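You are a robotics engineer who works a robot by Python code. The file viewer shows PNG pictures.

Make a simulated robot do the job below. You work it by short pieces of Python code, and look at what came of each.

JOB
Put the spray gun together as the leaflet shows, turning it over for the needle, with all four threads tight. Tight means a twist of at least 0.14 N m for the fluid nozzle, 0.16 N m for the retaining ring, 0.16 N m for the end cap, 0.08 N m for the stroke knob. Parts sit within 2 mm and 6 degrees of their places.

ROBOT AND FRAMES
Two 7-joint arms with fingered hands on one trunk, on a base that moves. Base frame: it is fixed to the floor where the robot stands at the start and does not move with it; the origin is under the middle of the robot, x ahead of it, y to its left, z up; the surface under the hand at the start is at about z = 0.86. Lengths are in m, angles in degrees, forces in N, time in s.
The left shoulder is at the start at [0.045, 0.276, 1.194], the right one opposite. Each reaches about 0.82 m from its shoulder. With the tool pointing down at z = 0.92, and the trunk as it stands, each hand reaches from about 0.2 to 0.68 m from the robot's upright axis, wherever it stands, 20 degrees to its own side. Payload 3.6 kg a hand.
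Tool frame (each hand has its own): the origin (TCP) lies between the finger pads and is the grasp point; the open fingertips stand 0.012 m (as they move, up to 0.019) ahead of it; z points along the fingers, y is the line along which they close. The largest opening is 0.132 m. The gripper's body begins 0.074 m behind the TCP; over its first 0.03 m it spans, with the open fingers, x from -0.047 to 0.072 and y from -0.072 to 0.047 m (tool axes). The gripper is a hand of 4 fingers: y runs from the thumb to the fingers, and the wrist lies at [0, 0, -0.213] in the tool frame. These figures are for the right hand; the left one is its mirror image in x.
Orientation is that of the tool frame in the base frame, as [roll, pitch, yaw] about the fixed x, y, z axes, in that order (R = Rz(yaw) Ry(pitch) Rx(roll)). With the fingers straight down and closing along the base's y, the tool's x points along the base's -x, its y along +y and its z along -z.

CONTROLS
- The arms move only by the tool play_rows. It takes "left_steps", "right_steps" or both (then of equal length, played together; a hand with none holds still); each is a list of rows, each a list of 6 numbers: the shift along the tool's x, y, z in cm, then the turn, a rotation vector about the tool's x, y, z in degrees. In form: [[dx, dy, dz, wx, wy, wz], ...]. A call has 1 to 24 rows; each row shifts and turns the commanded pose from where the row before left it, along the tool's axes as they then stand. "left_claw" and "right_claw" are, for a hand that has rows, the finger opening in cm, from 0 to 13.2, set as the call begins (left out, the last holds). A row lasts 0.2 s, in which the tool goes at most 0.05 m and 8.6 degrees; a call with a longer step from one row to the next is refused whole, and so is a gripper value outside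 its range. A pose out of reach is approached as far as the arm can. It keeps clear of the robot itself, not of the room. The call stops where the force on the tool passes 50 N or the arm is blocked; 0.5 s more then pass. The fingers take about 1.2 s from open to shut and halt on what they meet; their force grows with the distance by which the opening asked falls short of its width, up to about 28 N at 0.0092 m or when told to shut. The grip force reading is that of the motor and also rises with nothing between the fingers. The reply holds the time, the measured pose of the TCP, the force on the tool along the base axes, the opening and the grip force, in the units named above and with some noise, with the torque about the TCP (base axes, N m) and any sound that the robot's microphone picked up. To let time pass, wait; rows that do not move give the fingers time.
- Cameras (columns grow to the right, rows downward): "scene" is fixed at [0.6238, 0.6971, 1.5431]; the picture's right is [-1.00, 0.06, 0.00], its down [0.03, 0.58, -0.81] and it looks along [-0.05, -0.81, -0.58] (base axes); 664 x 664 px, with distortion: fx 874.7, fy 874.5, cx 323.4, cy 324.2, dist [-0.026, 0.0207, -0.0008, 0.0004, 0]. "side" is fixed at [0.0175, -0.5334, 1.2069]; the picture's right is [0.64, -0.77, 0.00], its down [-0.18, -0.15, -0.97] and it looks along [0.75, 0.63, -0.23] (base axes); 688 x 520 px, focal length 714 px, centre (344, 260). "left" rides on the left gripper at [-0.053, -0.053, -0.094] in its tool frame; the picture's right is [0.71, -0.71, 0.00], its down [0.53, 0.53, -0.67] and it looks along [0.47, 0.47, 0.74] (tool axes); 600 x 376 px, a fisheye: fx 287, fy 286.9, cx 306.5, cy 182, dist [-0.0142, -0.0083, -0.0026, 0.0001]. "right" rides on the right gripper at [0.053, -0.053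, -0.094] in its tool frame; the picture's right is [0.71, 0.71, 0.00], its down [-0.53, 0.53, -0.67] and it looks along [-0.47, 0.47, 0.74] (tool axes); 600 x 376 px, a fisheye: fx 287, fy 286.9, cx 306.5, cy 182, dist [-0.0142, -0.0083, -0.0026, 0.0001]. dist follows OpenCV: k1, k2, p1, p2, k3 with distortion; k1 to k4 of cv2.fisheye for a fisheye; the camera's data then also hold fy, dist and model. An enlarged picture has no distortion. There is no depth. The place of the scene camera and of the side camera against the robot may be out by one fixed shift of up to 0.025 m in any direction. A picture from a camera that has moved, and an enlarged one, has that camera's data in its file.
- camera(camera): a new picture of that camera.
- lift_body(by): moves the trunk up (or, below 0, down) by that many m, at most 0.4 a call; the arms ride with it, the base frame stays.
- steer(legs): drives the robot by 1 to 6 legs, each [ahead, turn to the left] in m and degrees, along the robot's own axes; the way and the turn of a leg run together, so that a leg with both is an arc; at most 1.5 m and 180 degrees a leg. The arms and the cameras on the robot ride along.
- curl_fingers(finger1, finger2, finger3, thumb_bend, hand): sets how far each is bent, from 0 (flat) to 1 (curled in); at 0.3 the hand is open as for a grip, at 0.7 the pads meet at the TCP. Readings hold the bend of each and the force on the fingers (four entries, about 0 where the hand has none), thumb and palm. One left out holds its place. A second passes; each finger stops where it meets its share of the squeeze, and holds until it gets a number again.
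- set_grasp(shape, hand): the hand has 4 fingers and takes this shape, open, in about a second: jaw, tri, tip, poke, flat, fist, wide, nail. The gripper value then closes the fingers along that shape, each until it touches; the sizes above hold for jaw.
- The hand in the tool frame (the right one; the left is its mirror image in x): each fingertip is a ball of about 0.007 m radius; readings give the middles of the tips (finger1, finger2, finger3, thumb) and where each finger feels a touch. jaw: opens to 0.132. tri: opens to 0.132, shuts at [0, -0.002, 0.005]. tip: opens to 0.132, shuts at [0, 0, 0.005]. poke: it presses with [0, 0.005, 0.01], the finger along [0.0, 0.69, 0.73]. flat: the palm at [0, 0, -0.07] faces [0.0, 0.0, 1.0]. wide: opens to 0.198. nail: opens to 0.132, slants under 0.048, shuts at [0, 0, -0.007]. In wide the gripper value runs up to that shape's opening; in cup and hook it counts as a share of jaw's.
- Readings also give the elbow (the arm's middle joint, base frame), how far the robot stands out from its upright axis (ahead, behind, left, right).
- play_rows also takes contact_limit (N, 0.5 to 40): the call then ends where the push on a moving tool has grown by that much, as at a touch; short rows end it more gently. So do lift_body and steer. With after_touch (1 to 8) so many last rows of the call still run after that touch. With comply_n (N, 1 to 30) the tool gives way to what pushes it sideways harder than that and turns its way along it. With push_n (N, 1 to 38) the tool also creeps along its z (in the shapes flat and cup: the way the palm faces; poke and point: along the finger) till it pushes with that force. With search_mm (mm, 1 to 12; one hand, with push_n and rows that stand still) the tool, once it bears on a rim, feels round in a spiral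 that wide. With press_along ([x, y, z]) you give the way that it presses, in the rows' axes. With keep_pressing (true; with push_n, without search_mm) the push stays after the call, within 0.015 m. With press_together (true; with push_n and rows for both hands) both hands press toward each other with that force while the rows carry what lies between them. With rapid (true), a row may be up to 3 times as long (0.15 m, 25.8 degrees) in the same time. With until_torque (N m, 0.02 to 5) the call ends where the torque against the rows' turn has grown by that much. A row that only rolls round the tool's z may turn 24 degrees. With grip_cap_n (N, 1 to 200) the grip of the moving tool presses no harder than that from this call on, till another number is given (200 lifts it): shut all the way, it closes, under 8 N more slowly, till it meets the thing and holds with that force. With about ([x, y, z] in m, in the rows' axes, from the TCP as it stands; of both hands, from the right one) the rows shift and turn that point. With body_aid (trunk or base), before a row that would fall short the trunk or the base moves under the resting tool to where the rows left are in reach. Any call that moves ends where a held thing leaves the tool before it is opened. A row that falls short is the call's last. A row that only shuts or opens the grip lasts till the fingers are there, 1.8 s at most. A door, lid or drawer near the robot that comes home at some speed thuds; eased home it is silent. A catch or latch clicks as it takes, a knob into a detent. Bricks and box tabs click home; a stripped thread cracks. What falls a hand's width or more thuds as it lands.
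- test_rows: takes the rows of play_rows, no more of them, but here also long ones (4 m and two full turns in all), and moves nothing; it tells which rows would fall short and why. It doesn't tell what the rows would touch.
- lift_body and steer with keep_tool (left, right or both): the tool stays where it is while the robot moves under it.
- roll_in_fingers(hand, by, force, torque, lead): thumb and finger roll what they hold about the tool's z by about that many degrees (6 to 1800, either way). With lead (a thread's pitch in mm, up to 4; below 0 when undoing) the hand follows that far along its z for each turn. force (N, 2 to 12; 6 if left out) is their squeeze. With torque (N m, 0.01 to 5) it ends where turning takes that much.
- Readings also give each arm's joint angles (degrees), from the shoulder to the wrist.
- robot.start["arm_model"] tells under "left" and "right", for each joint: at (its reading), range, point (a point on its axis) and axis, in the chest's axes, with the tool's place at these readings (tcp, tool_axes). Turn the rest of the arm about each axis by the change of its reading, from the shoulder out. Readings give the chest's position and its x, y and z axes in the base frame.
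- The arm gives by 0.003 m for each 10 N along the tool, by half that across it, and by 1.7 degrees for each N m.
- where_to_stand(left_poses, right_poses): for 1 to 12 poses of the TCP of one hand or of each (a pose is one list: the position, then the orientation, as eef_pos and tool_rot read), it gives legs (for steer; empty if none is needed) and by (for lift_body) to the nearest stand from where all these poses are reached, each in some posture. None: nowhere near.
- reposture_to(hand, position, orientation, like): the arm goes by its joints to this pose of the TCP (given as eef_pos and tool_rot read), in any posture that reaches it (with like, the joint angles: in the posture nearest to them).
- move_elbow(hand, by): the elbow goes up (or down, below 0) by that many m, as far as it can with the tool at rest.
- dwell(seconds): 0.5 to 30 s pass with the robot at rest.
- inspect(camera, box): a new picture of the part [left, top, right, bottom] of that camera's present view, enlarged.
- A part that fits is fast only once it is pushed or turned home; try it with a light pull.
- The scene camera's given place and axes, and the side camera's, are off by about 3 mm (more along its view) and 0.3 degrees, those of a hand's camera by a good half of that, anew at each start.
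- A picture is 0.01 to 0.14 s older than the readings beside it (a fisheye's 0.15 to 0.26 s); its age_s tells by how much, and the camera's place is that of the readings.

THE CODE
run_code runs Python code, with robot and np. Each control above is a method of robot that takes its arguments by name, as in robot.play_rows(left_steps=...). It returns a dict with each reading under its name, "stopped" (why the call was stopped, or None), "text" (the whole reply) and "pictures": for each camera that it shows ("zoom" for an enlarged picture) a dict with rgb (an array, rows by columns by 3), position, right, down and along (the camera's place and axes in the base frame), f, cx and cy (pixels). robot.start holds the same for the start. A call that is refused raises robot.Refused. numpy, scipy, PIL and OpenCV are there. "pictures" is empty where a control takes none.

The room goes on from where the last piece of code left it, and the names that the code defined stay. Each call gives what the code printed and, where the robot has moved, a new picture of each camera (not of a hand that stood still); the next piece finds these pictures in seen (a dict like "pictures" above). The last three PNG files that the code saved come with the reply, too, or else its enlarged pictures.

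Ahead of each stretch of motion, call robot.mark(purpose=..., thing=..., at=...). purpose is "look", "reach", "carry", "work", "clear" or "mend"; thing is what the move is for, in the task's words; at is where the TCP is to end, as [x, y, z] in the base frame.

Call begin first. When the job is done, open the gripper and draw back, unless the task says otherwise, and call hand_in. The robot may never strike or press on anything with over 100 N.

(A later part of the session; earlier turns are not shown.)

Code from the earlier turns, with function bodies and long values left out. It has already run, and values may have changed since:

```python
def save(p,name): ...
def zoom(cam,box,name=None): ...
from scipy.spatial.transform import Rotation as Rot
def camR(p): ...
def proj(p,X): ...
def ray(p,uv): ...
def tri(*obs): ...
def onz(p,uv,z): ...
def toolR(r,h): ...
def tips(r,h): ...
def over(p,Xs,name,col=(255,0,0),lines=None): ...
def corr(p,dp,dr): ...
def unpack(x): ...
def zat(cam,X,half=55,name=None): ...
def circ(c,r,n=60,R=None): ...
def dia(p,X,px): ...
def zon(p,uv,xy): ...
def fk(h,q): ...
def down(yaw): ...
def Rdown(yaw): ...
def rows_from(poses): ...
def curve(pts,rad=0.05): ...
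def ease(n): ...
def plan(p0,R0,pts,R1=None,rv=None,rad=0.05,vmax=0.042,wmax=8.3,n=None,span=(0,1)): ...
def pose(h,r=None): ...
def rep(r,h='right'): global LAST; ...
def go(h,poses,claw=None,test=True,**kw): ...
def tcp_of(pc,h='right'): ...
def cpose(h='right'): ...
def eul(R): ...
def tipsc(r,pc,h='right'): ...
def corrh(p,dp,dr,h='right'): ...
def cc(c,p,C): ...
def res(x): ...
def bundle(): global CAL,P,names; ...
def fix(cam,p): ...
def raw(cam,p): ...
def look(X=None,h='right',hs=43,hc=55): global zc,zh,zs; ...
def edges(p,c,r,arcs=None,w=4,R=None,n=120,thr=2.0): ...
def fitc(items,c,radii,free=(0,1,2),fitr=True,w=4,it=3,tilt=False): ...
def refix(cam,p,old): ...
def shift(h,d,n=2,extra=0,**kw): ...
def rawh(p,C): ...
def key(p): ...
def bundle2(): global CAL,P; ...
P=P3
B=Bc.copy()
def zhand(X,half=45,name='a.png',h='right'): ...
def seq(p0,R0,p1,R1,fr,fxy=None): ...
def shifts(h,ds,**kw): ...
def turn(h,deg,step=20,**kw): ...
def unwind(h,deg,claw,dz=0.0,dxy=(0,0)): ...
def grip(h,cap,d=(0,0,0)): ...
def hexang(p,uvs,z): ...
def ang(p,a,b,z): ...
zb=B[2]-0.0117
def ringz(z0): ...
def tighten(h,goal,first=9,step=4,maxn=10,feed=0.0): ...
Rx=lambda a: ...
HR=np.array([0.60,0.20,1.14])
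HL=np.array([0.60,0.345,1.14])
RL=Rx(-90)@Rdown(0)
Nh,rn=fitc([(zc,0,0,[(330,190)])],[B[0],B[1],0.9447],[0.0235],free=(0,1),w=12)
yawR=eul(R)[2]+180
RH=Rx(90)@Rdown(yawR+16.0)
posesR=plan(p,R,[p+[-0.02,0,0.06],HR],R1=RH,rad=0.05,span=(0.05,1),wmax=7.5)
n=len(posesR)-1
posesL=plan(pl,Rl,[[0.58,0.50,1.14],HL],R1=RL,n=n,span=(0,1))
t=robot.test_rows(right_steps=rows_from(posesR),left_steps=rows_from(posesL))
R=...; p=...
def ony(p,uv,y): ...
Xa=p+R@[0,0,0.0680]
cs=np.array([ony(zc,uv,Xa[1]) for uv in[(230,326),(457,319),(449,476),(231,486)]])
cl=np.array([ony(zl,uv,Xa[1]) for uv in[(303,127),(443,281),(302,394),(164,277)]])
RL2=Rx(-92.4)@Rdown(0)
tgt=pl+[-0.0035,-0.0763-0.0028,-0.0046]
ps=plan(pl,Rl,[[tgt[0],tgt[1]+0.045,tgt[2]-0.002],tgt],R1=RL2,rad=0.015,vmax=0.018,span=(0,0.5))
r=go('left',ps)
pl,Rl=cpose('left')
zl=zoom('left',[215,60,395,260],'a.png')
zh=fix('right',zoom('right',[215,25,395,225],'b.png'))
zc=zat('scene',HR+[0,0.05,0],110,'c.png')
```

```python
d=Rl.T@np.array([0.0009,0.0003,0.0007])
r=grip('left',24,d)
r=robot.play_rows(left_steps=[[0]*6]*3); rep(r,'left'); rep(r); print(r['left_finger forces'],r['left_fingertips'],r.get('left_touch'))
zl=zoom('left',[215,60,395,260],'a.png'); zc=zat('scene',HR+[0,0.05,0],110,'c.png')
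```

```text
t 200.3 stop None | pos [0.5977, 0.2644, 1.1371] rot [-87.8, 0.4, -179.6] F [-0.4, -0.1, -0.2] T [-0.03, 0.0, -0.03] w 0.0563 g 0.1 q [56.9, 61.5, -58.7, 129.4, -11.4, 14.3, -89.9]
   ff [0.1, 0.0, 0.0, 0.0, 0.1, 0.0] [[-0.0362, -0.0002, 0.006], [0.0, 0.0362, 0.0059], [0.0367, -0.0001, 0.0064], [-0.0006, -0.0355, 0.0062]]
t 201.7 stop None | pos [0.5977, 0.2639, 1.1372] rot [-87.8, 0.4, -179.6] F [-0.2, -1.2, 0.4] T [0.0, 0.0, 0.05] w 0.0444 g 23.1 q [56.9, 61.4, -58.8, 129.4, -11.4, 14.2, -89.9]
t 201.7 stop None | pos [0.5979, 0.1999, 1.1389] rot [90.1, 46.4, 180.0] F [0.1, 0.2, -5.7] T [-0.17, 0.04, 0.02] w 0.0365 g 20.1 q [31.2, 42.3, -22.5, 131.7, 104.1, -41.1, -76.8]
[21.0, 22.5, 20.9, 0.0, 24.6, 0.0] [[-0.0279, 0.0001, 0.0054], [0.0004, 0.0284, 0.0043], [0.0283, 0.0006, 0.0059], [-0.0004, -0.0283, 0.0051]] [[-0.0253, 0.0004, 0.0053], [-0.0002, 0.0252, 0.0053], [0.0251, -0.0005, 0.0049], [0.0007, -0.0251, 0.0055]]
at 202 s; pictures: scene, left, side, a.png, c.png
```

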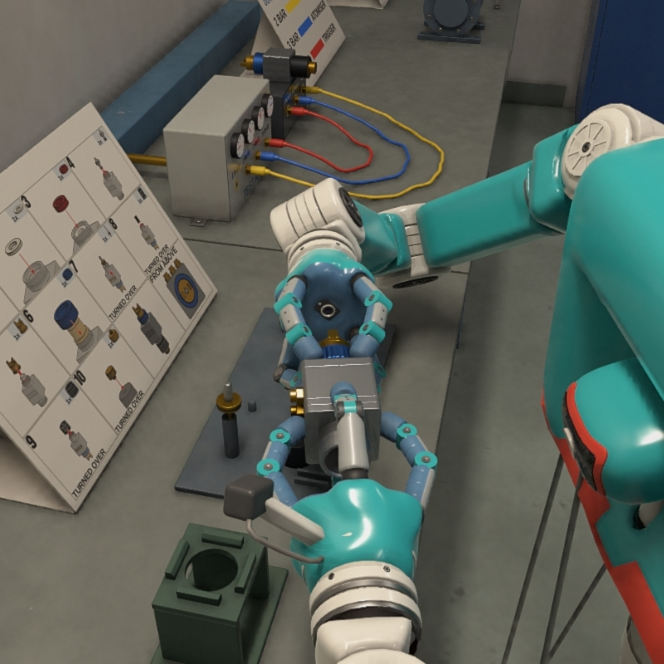

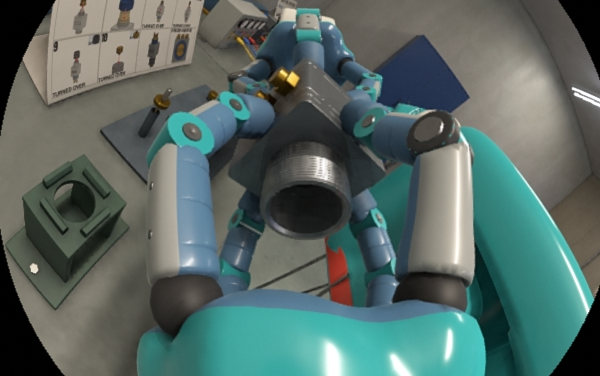

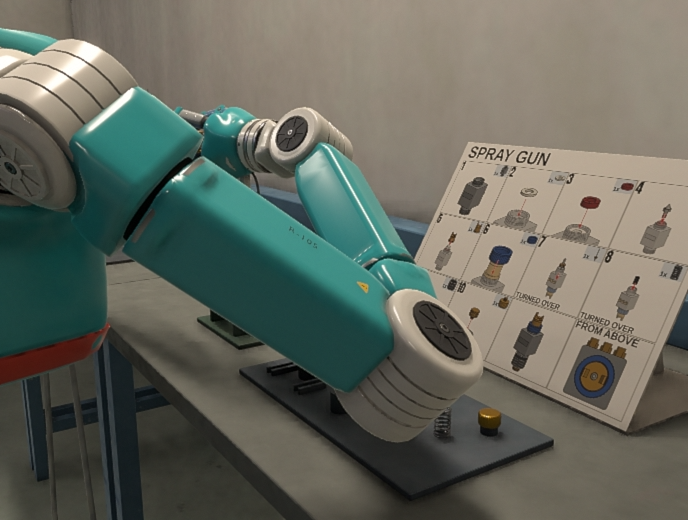

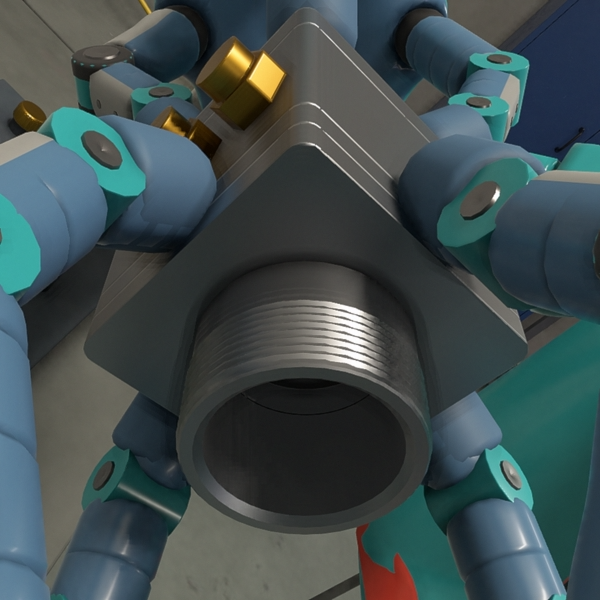

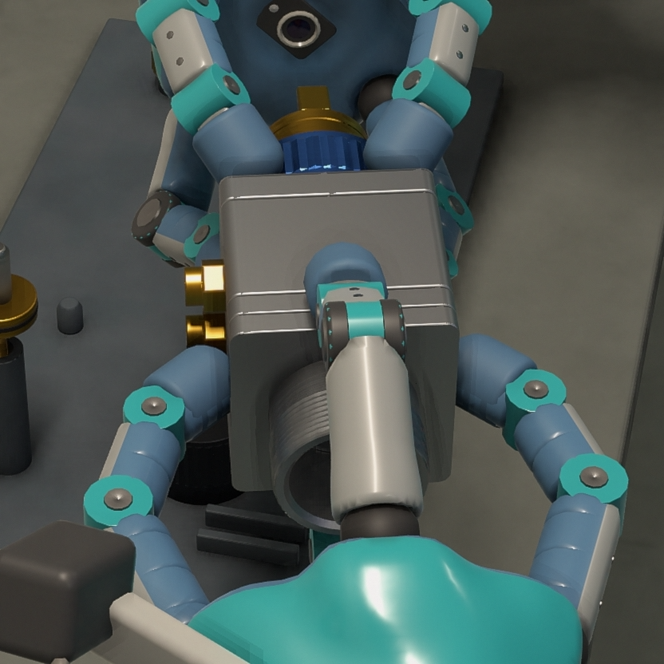

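```python
robot.mark(purpose='clear',thing='spray gun body, handed to the left hand',at=list(HR+[0,-0.065,0.003]))
r=shifts('right',[[0,0,0],[0,0,0],[0,0,0],[0,-0.006,0],[0,-0.016,0],[0,-0.022,0.001],[0,-0.02,0.002]],right_claw=6.0); rep(r,'left'); print(r['left_finger forces'],r['right_elbow'])
p,R=cpose(); pl,Rl=cpose('left')
NC=np.array([0.7032,0.2210,0.9447])
tl=np.r_[NC[:2]-[0.001,0.0],1.017]; RLd=Rdown(-16.3)
posesL=plan(pl,Rl,[[0.66,0.26,1.14],[tl[0],tl[1],1.11],tl],R1=RLd,rad=0.03,span=(0,0.6),wmax=8.0); n=len(posesL)-1
tr=np.r_[P['needletop'][:2],1.02]
posesR=plan(p,R,[[0.63,0.04,1.13],[tr[0],tr[1],1.08],tr],R1=Rdown(50),rad=0.04,n=n,span=(0.1,0.9))
print(n,[round(float(np.linalg.norm(r_[3:])),1) for r_ in rows_from(posesR)])
print('gap',[round(float(np.linalg.norm((a[0]+a[1]@[0,0,0.096])-b[0])),3) for a,b in zip(posesL,posesR)])
print('nose z',[round(float((a[0]+a[1]@[0,0,0.096])[2]),3) for a in posesL])
t=robot.test_rows(right_steps=rows_from(posesR),left_steps=rows_from(posesL)); print(t['text'])
```

```text
t 204.4 stop None | pos [0.5971, 0.1357, 1.1426] rot [90.1, 46.4, 180.0] F [0.6, -0.4, -0.1] T [0.03, 0.01, 0.0] w 0.0603 g 0.1 q [22.7, 47.2, -10.1, 131.4, 118.4, -48.7, -86.1]
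t 204.4 stop None | pos [0.5985, 0.2653, 1.1355] rot [-88.0, 0.3, -179.6] F [-0.5, -0.5, 1.2] T [0.18, 0.01, 0.02] w 0.0444 g 23.8 q [57.2, 61.7, -59.0, 129.4, -11.5, 14.2, -89.7]
[21.3, 24.6, 21.1, 0.0, 23.3, 0.1] [0.4342, -0.259, 0.9855]
22 [0.0, 0.0, 1.0, 5.6, 5.6, 5.6, 5.6, 5.6, 5.6, 5.6, 5.6, 5.6, 5.6, 5.6, 5.6, 5.6, 5.6, 5.6, 4.7, 0.0, 0.0, 0.0]
gap [0.033, 0.037, 0.049, 0.065, 0.083, 0.103, 0.122, 0.142, 0.159, 0.176, 0.19, 0.204, 0.218, 0.23, 0.233, 0.236, 0.24, 0.241, 0.242, 0.241, 0.241, 0.24, 0.24]
nose z [1.139, 1.135, 1.125, 1.113, 1.102, 1.09, 1.078, 1.067, 1.055, 1.043, 1.033, 1.023, 1.013, 1.003, 0.993, 0.982, 0.972, 0.961, 0.951, 0.94, 0.93, 0.923, 0.921]
every row is in reach
left fingertips at the last pose, as now bent (base frame): [[0.727, 0.211, 1.013], [0.708, 0.247, 1.013], [0.673, 0.227, 1.013], [0.692, 0.193, 1.013]]
right fingertips at the last pose, as now bent (base frame): [[0.67, -0.027, 1.016], [0.666, 0.024, 1.016], [0.717, 0.028, 1.016], [0.722, -0.023, 1.016]]
at 204 s; pictures: scene, right, side
```

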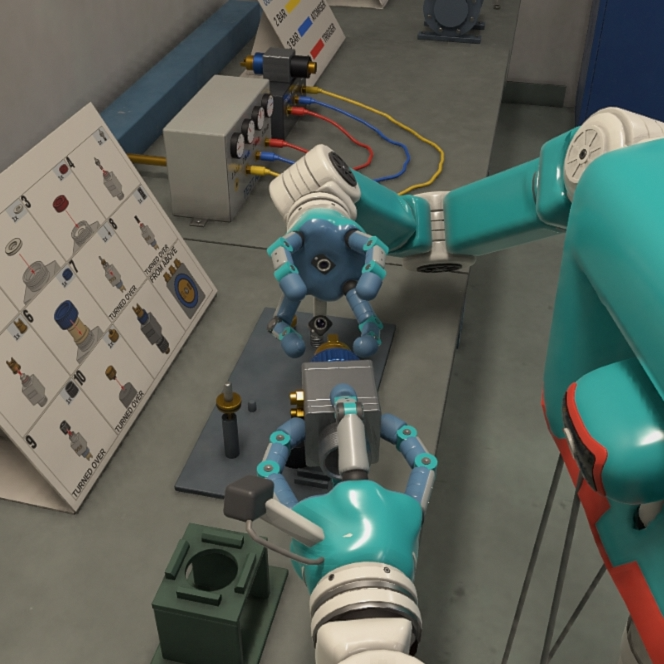

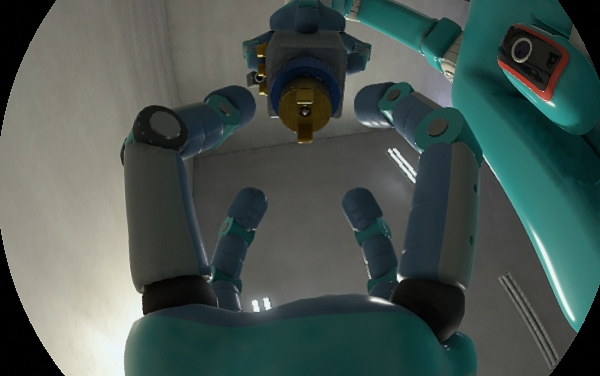

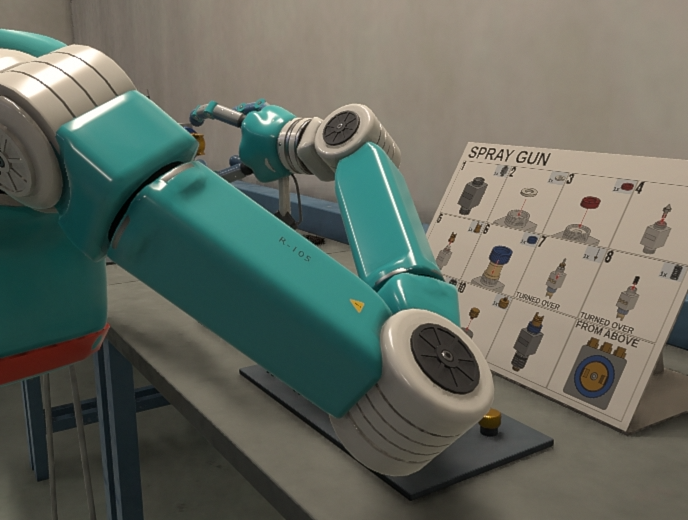

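```python
posesR=plan(p,R,[[0.63,0.04,1.14],[tr[0],tr[1],1.08],tr],R1=Rdown(50),rad=0.04,n=n,span=(0.0,0.8))
tl=np.r_[NC[:2]-[0.001,0.0],1.022]
posesL=plan(pl,Rl,[[0.66,0.26,1.14],[tl[0],tl[1],1.11],tl],R1=RLd,rad=0.03,span=(0,0.6),n=n)
print(max(np.linalg.norm(r_[3:]) for r_ in rows_from(posesL)))
t=robot.test_rows(right_steps=rows_from(posesR),left_steps=rows_from(posesL)); print(t['text'])
if t['text'].startswith('every'):
    robot.mark(purpose='carry',thing='spray gun body, turned over',at=list(tl))
    r=robot.play_rows(right_steps=rows_from(posesR),left_steps=rows_from(posesL),right_claw=2.2); rep(r); rep(r,'left')
    print(r['left_finger forces'],r['left_fingertips'],r['right_elbow'],r['left_elbow'])
    p,R=cpose(); pl,Rl=cpose('left'); print(p,eul(R),pl,eul(Rl))
    zl=zoom('left',[215,20,395,250],'a.png'); zs=zat('side',NC+[0,0,0.035],55,'b.png'); zc=zat('scene',NC+[0,0,0.03],70,'c.png')
```

```text
7.741060025316628
every row is in reach
left fingertips at the last pose, as now bent (base frame): [[0.727, 0.212, 1.018], [0.709, 0.247, 1.017], [0.673, 0.227, 1.018], [0.692, 0.193, 1.018]]
right fingertips at the last pose, as now bent (base frame): [[0.67, -0.027, 1.016], [0.666, 0.024, 1.016], [0.717, 0.029, 1.016], [0.722, -0.023, 1.016]]
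t 209.8 stop None | pos [0.6921, 0.0013, 1.0208] rot [180.0, 0.1, -130.3] F [0.1, -1.0, 0.3] T [-0.01, 0.03, 0.0] w 0.0205 g 0.0 q [73.9, 63.0, -58.1, 111.5, 93.5, -96.7, -74.3]
t 209.8 stop None | pos [0.7002, 0.2187, 1.0219] rot [-179.3, 0.1, 163.2] F [0.0, -0.3, 1.0] T [-0.05, -0.04, 0.04] w 0.0444 g 23.6 q [127.0, 16.8, -117.3, 79.3, -39.4, 58.9, -46.5]
[20.5, 23.4, 20.8, 0.0, 24.6, 0.1] [[-0.0279, 0.0001, 0.0054], [0.0004, 0.0284, 0.0043], [0.0283, 0.0006, 0.0059], [-0.0004, -0.0283, 0.0051]] [0.5453, -0.2469, 1.1982] [0.554, 0.4382, 1.363]
[0.6939 0.0032 1.0208] [-179.9954    0.1168 -130.2816] [0.7011 0.2191 1.0233] [-179.3531    0.1059  163.2313]
at 210 s; pictures: scene, right, left, side, a.png, b.png, c.png
```

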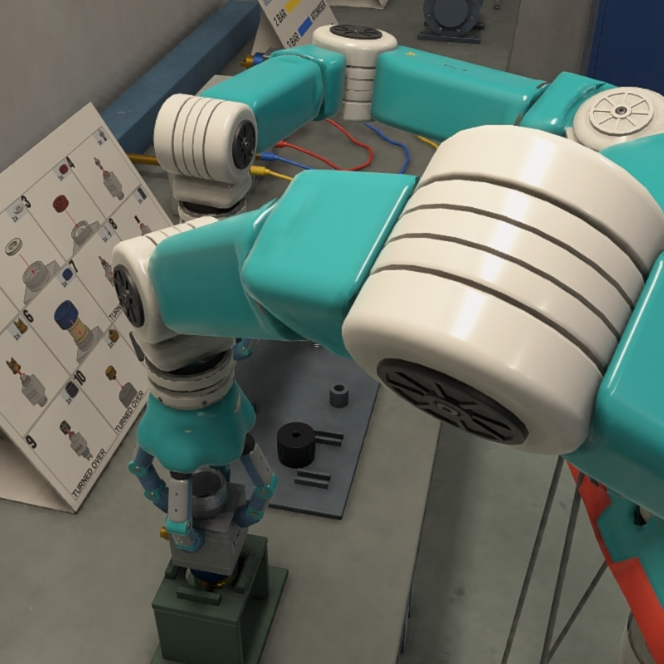

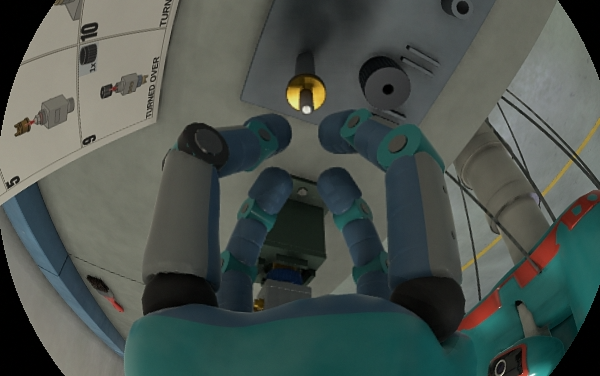

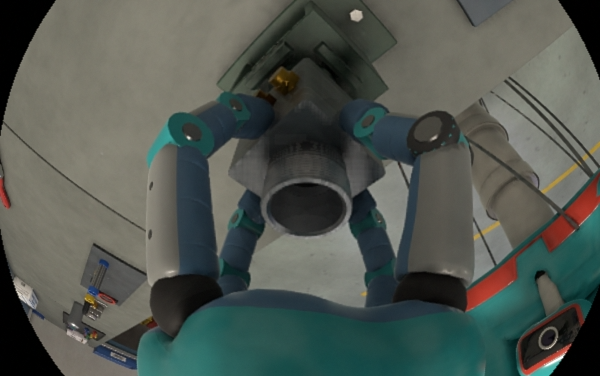

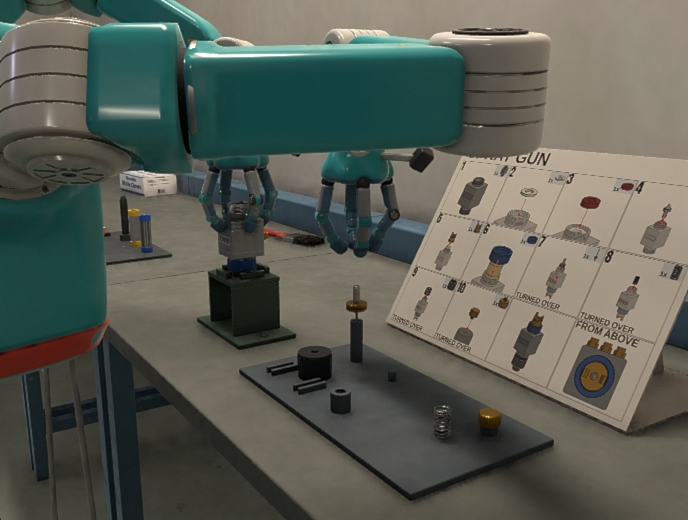

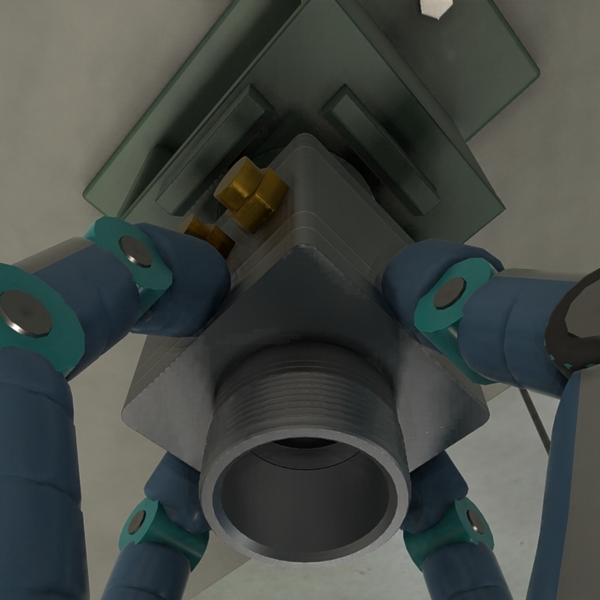

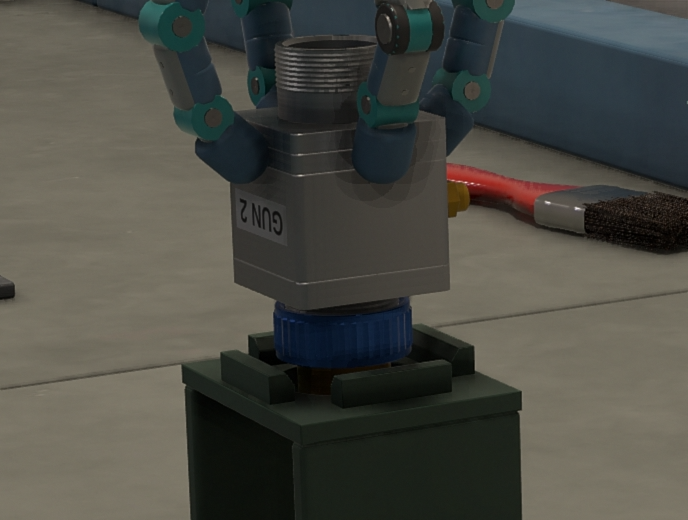

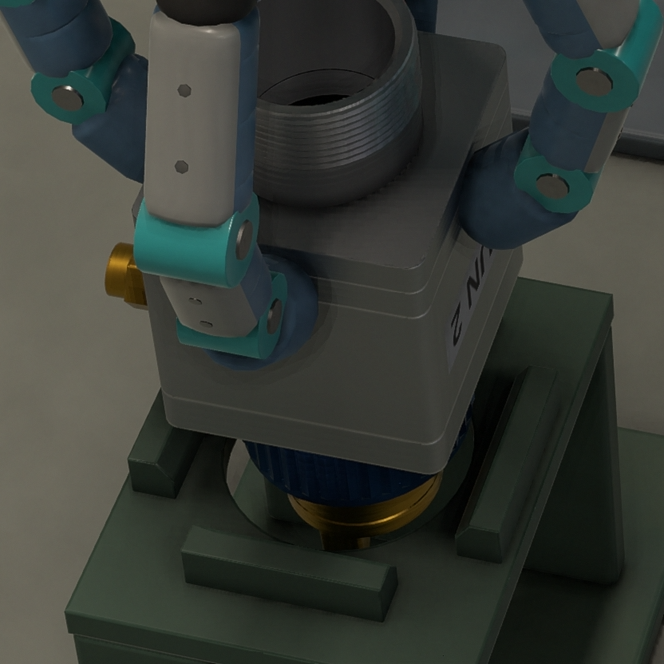

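```python
zr_=zon(zs,(343,354),NC); print('ring face z',zr_)
Xr,rr=fitc([(zs,0,0,[(10,170)]),(zc,0,0,[(40,140)]),(zs,1,0.008,[(172,188),(352,8)])],[NC[0]-0.001,NC[1]-0.001,zr_],[0.0202,0.0206],w=8,fitr=False); print((Xr-NC)*1000)
zt_=zon(zs,(330,43),NC)
Xt,rt=fitc([(zs,0,0,[(170,300)]),(zc,1,0,[(340,110)])],[Xr[0],Xr[1],zt_],[0.0166,0.0143],w=8,fitr=False); print((Xt-NC)*1000)
print('yaw',ang(zc,(430,474),(175,428),Xr[2]+0.0202),ang(zc,(415,441),(170,398),Xr[2]+0.028))
def box(c,yaw,hw=0.025):
    Rz=Rot.from_euler('z',yaw,degrees=True).as_matrix(); return np.asarray(c)+np.array([[hw,hw,0],[hw,-hw,0],[-hw,-hw,0],[-hw,hw,0],[hw,hw,0]])@Rz.T
L=[circ(Xr,0.0202),circ(Xt,0.0166),circ(Xt,0.0143),box(Xr+[0,0,0.0202],-16.5),box(Xr+[0,0,0.0722],-16.5)]
over(zs,[Xr,Xt],'b.png',lines=L); over(zc,[Xr,Xt],'c.png',lines=L)
```

```text
ring face z 0.9518675923945719
fit [701.32 219.44 952.04] dia [40.4 41.2] n [21, 29, 24] med 0.26 
[-1.8768 -1.5629  7.3406]
fit [ 701.44  219.09 1046.15] dia [33.2 28.6] n [42, 28] med 0.38 
[ -1.7595  -1.9088 101.4503]
yaw -15.95507032711211 -15.724440739184972
at 210 s; pictures: b.png, c.png
```

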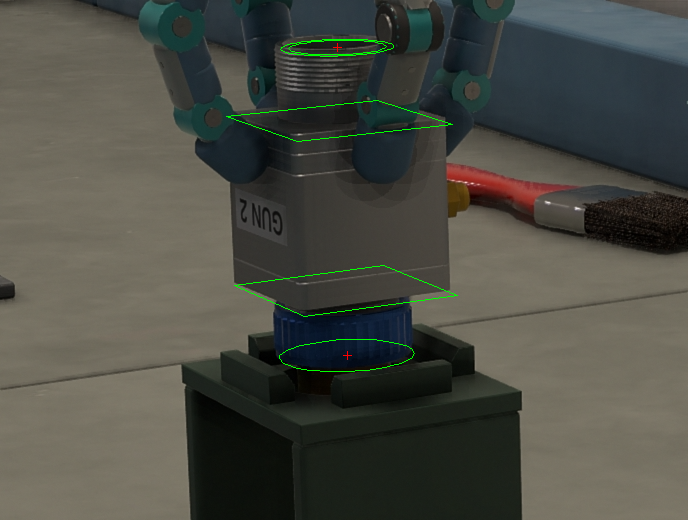

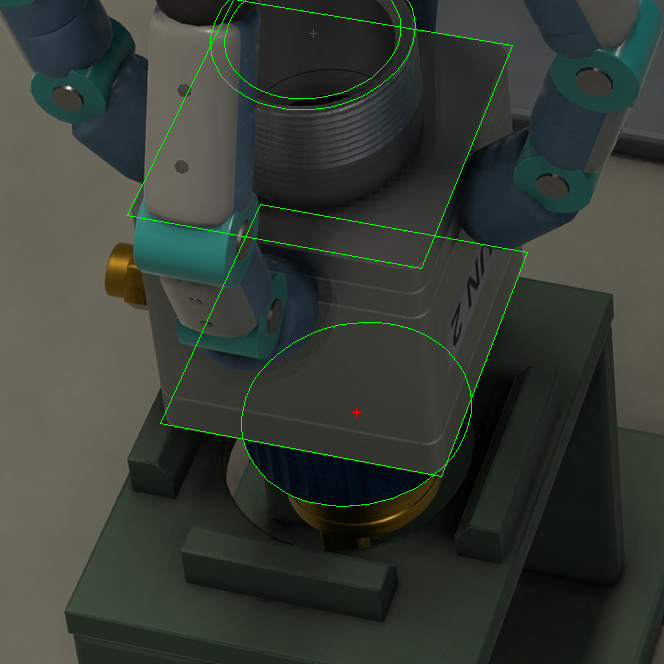

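```python
robot.mark(purpose='carry',thing='spray gun body, turned over',at=list(pl+[0.002,0.0003,-0.029]))
r=shifts('left',[[0.002,0.0003,-0.003]]+[[0,0,-0.005]]*6,contact_limit=6)
p1,Rl=cpose('left'); print(p1,(p1-pl)*1000,r['left_finger forces'])
zl=zoom('left',[215,20,395,250],'a.png'); zs=zat('side',NC+[0,0,0.035],55,'b.png'); zc=zat('scene',NC+[0,0,0.03],70,'c.png')
```

```text
t 211.6 stop None | pos [0.7019, 0.2207, 0.9933] rot [-179.3, 0.2, 163.3] F [1.0, 0.3, 3.4] T [0.05, -0.02, 0.02] w 0.0445 g 24.0 q [124.3, 15.1, -118.5, 79.2, -41.3, 55.8, -45.6]
[0.7027 0.2202 0.9929] [  1.6451   1.088  -30.3686] [21.4, 25.0, 21.2, 0.0, 25.2, 0.0]
at 212 s; pictures: scene, left, side, a.png, b.png, c.png
```

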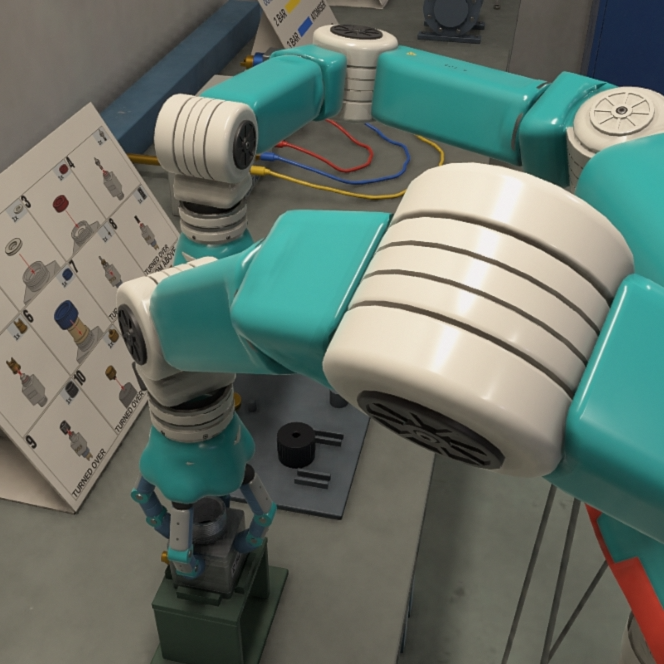

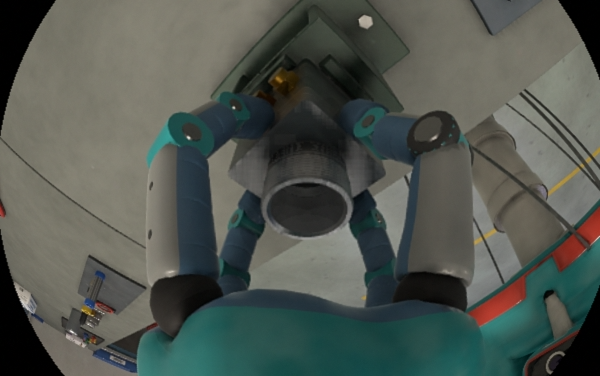

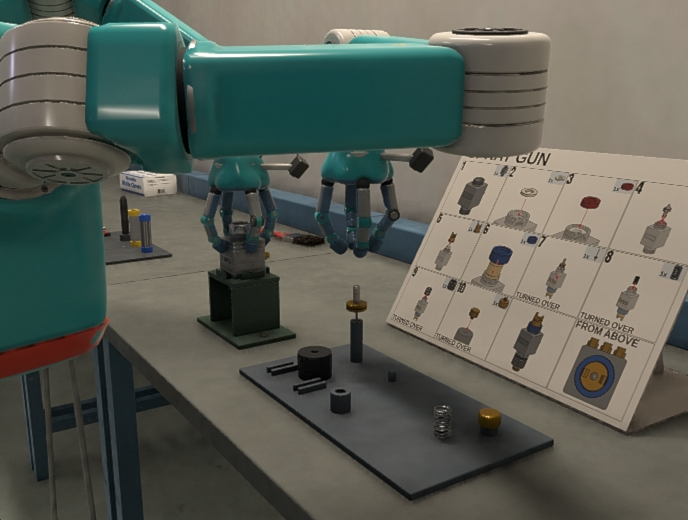

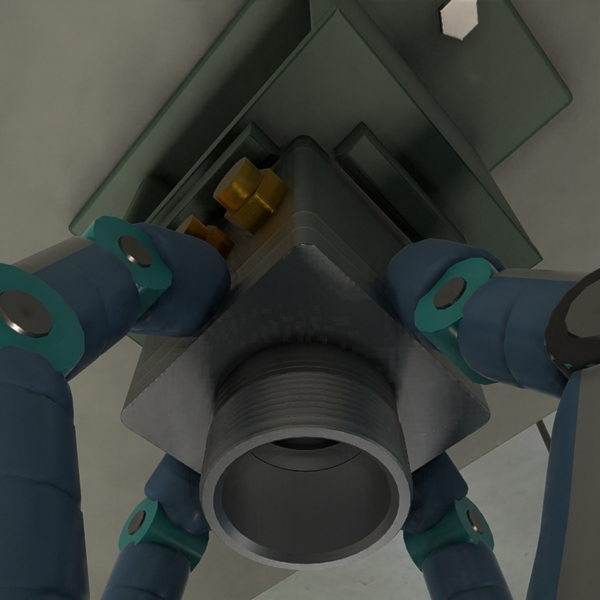

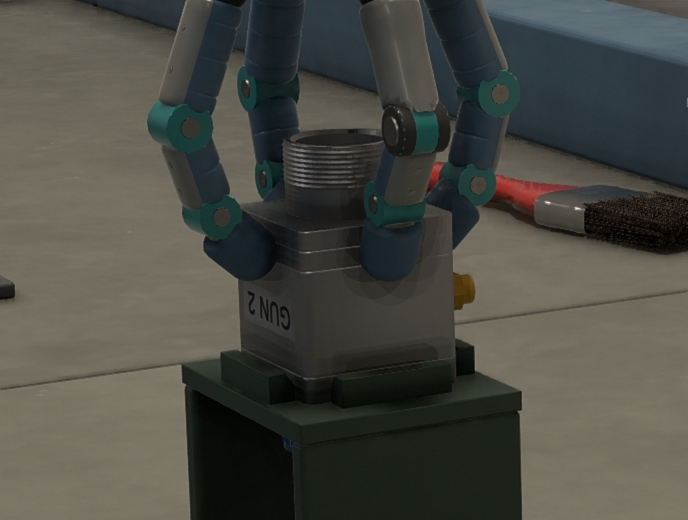

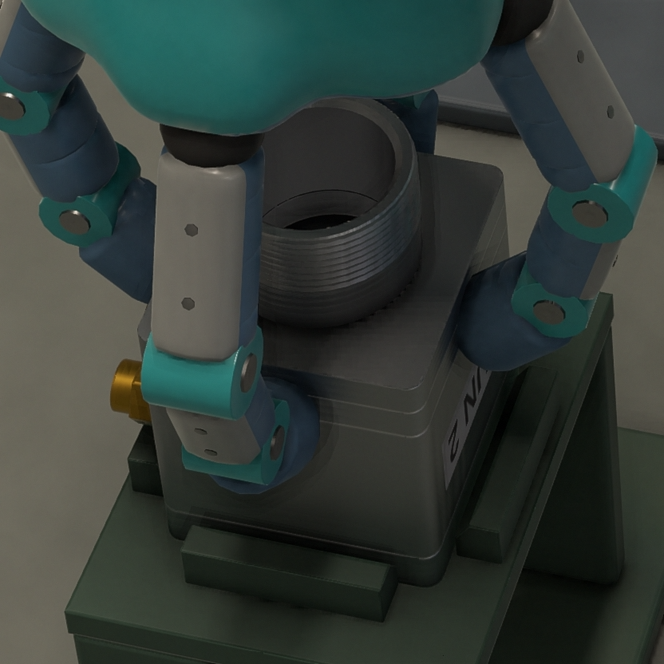

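```python
robot.mark(purpose='clear',thing='spray gun body',at=[0.54,0.60,1.05])
pl=p1; u=np.array([np.cos(np.radians(119)),np.sin(np.radians(119)),0])
ps=[(pl,Rl)]*4+plan(pl,Rl,[pl+[0,0,0.045],pl+[0,0,0.06]+u*0.042],rad=0.02,vmax=0.025)[1:]
r=go('left',ps,claw=7.5)
pl,Rl=cpose('left'); print(pl)
B2=np.array([NC[0],NC[1],1.0167])
zl=zhand(B2-[0,0,0.01],48,h='left'); zs=zat('side',B2-[0,0,0.03],50,'b.png'); zc=zat('scene',B2-[0,0,0.02],55,'c.png')
```

```text
t 215.6 stop None | pos [0.6818, 0.257, 1.0501] rot [-179.3, 0.2, 163.3] F [0.1, 0.0, -0.4] T [0.0, 0.02, -0.02] w 0.074 g 0.0 q [131.1, 25.0, -118.0, 89.9, -39.9, 57.5, -45.8]
[0.6819 0.2561 1.0493]
at 216 s; pictures: scene, left, side, a.png, b.png, c.png
```

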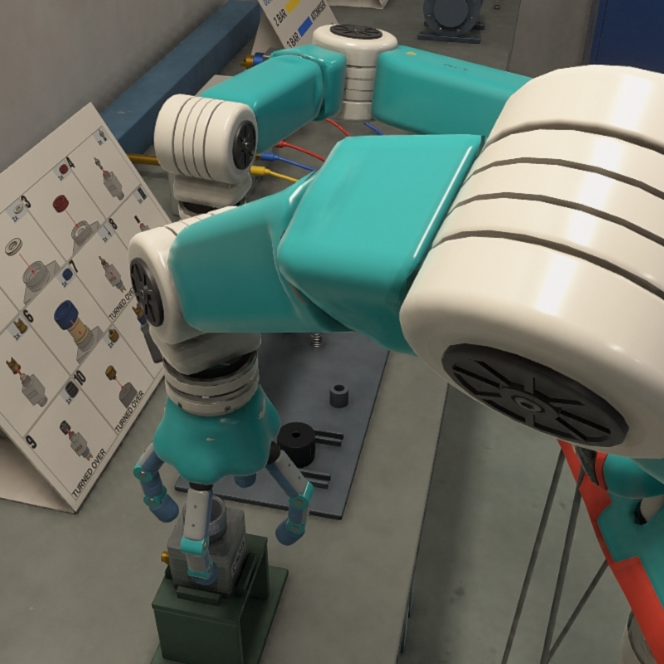

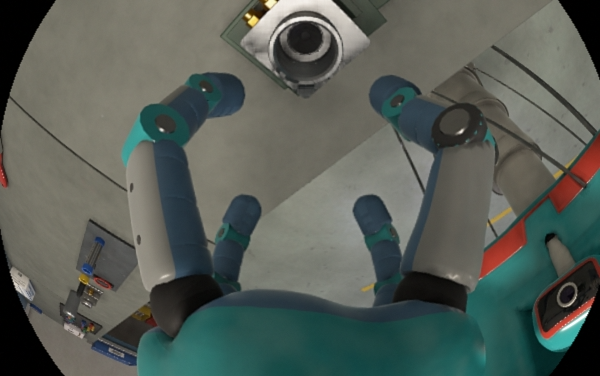

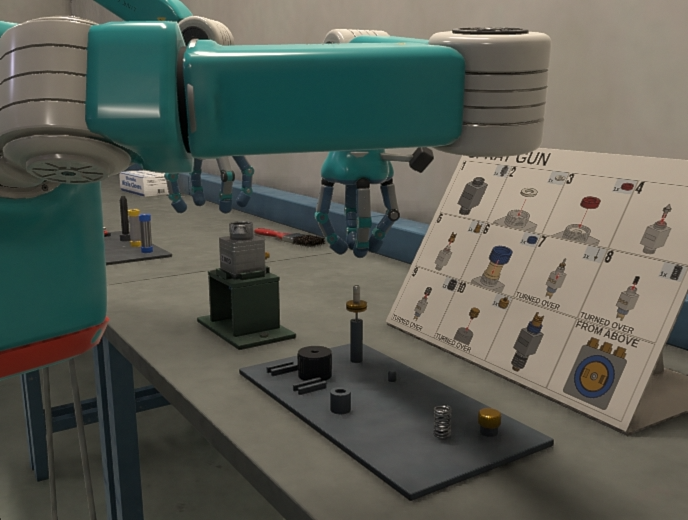

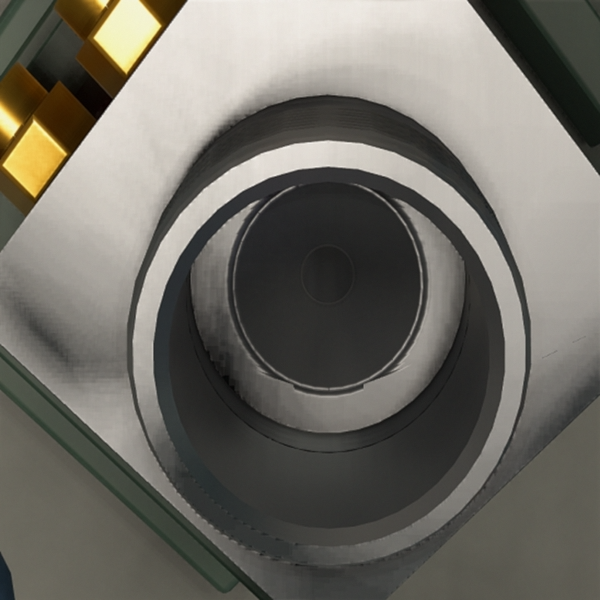

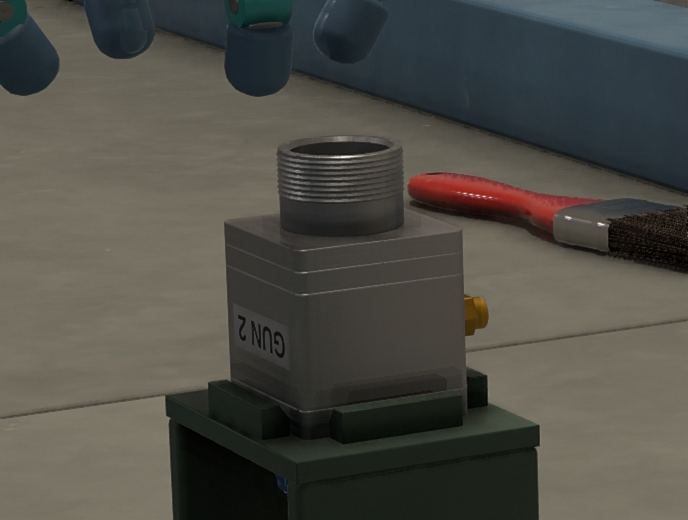

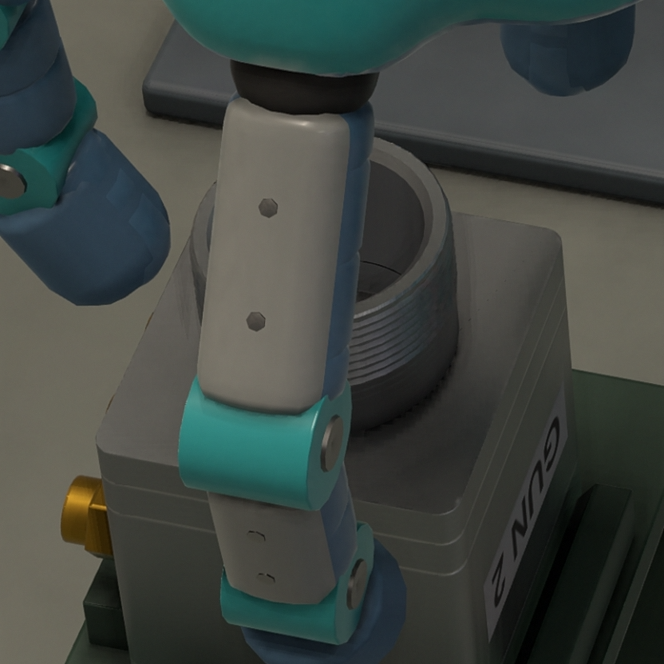

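```python
zrim=zon(zs,(340,146),NC); print('rim z',zrim)
Xl,rl=fitc([(zl,0,0,None)],onz(zl,(328,356),zrim),[0.0147],free=(0,1),w=10)
for uv,px in(((328,290),277),((328,286),190),((328,274),52)):
    z=zon(zl,uv,Xl); print('depth',(zrim-z)*1000,'dia',dia(zl,np.r_[Xl[:2],z],px))
print('bore dia',dia(zl,Xl,322))
p,R=cpose()
zh=zhand(P['needletop']-[0,0,0.01],35,'a.png'); zs=zat('side',P['needletop']-[0,0,0.03],50,'b.png')
```

```text
rim z 1.0185998247242165
fit [ 701.82  219.55 1018.6 ] dia [29.1] n [56] med 0.83 
depth 19.663882947674516 dia 25.635011310486707
depth 21.164904703730226 dia 17.735634741414493
depth 25.827787921069103 dia 4.983237499641339
bore dia 26.423722223651392
at 216 s; pictures: a.png, b.png
```

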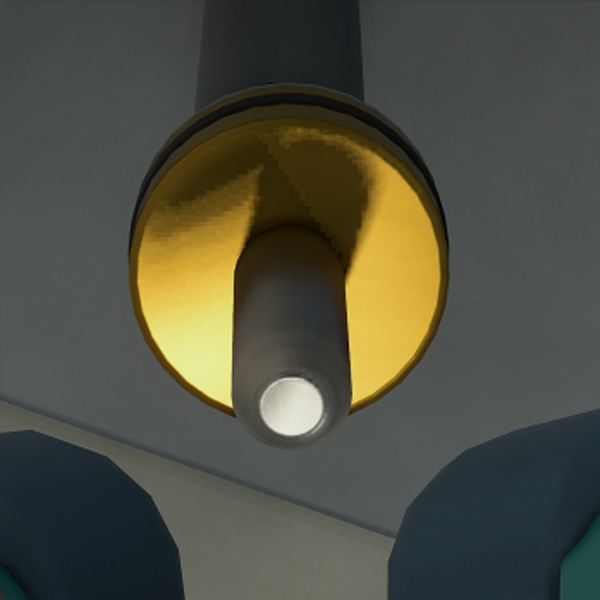

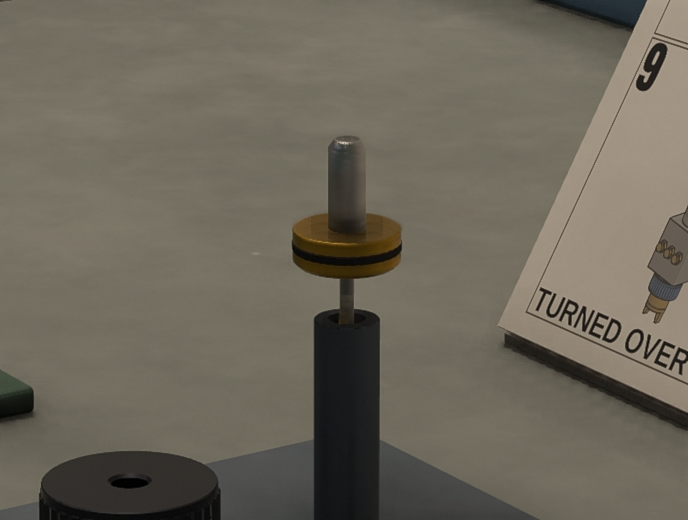

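```python
Xs=onz(zh,(292,406),P['needletop'][2]); Xp=onz(zh,(289,270),0.9445); print(Xs,Xp,P['needletop'],R.T@(Xs-p))
c=(Xs+P['needletop'])/2; tgt=np.r_[c[:2],0.9652]
pl,Rl=cpose('left')
posesL=plan(pl,Rl,[[0.54,0.60,1.05]],R1=Rdown(0)); n=len(posesL)-1; print(n)
fr=list(np.minimum(1,ease(n-3)[1:]))+[1,1,1]
posesR=seq(p,R,tgt,Rdown(50),fr)
t=robot.test_rows(right_steps=rows_from(posesR),left_steps=rows_from(posesL)); print(t['text'])
if t['text'].startswith('every'):
    robot.mark(purpose='reach',thing='needle',at=list(tgt))
    r=robot.play_rows(right_steps=rows_from(posesR),left_steps=rows_from(posesL)); rep(r,'left'); rep(r); print(r['left_elbow'],r['right_fingertips'],r['right_finger forces'])
    p,R=cpose(); print(p,eul(R)); look(P['needletop']-[0,0,0.012],hs=43)
```

```text
[0.6939 0.0045 0.9664] [0.6943 0.0039 0.9445] [0.6933 0.0025 0.9664] [-0.001   0.0007  0.0541]
11
every row is in reach
left fingertips at the last pose, as now bent (base frame): [[0.584, 0.601, 1.046], [0.54, 0.645, 1.046], [0.496, 0.601, 1.046], [0.54, 0.557, 1.046]]
right fingertips at the last pose, as now bent (base frame): [[0.682, -0.013, 0.961], [0.68, 0.013, 0.961], [0.705, 0.015, 0.961], [0.706, -0.01, 0.96]]
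t 218.2 stop None | pos [0.5391, 0.6001, 1.0509] rot [179.8, 0.0, 179.9] F [-0.3, -0.3, 0.3] T [-0.02, 0.0, -0.01] w 0.074 g 0.0 q [129.4, 102.1, -122.8, 138.4, -73.5, 77.8, -39.8]
t 218.2 stop None | pos [0.6942, 0.0012, 0.9638] rot [179.9, 0.1, -129.8] F [0.0, 0.1, -0.4] T [-0.03, 0.0, 0.02] w 0.0205 g 0.1 q [68.4, 61.4, -61.2, 111.8, 87.1, -91.8, -75.0]
[0.3359, 0.802, 1.3201] [[0.0177, -0.0005, 0.0047], [0.0, 0.0183, 0.0045], [-0.0173, -0.0001, 0.0055], [-0.0004, -0.0173, 0.0061]] [0.1, 0.0, 0.0, 0.1, 0.0, 0.1]
[0.6939 0.0025 0.9648] [ 179.8889    0.2405 -129.8653]
at 218 s; pictures: scene, right, left, side, a.png, b.png, c.png
```

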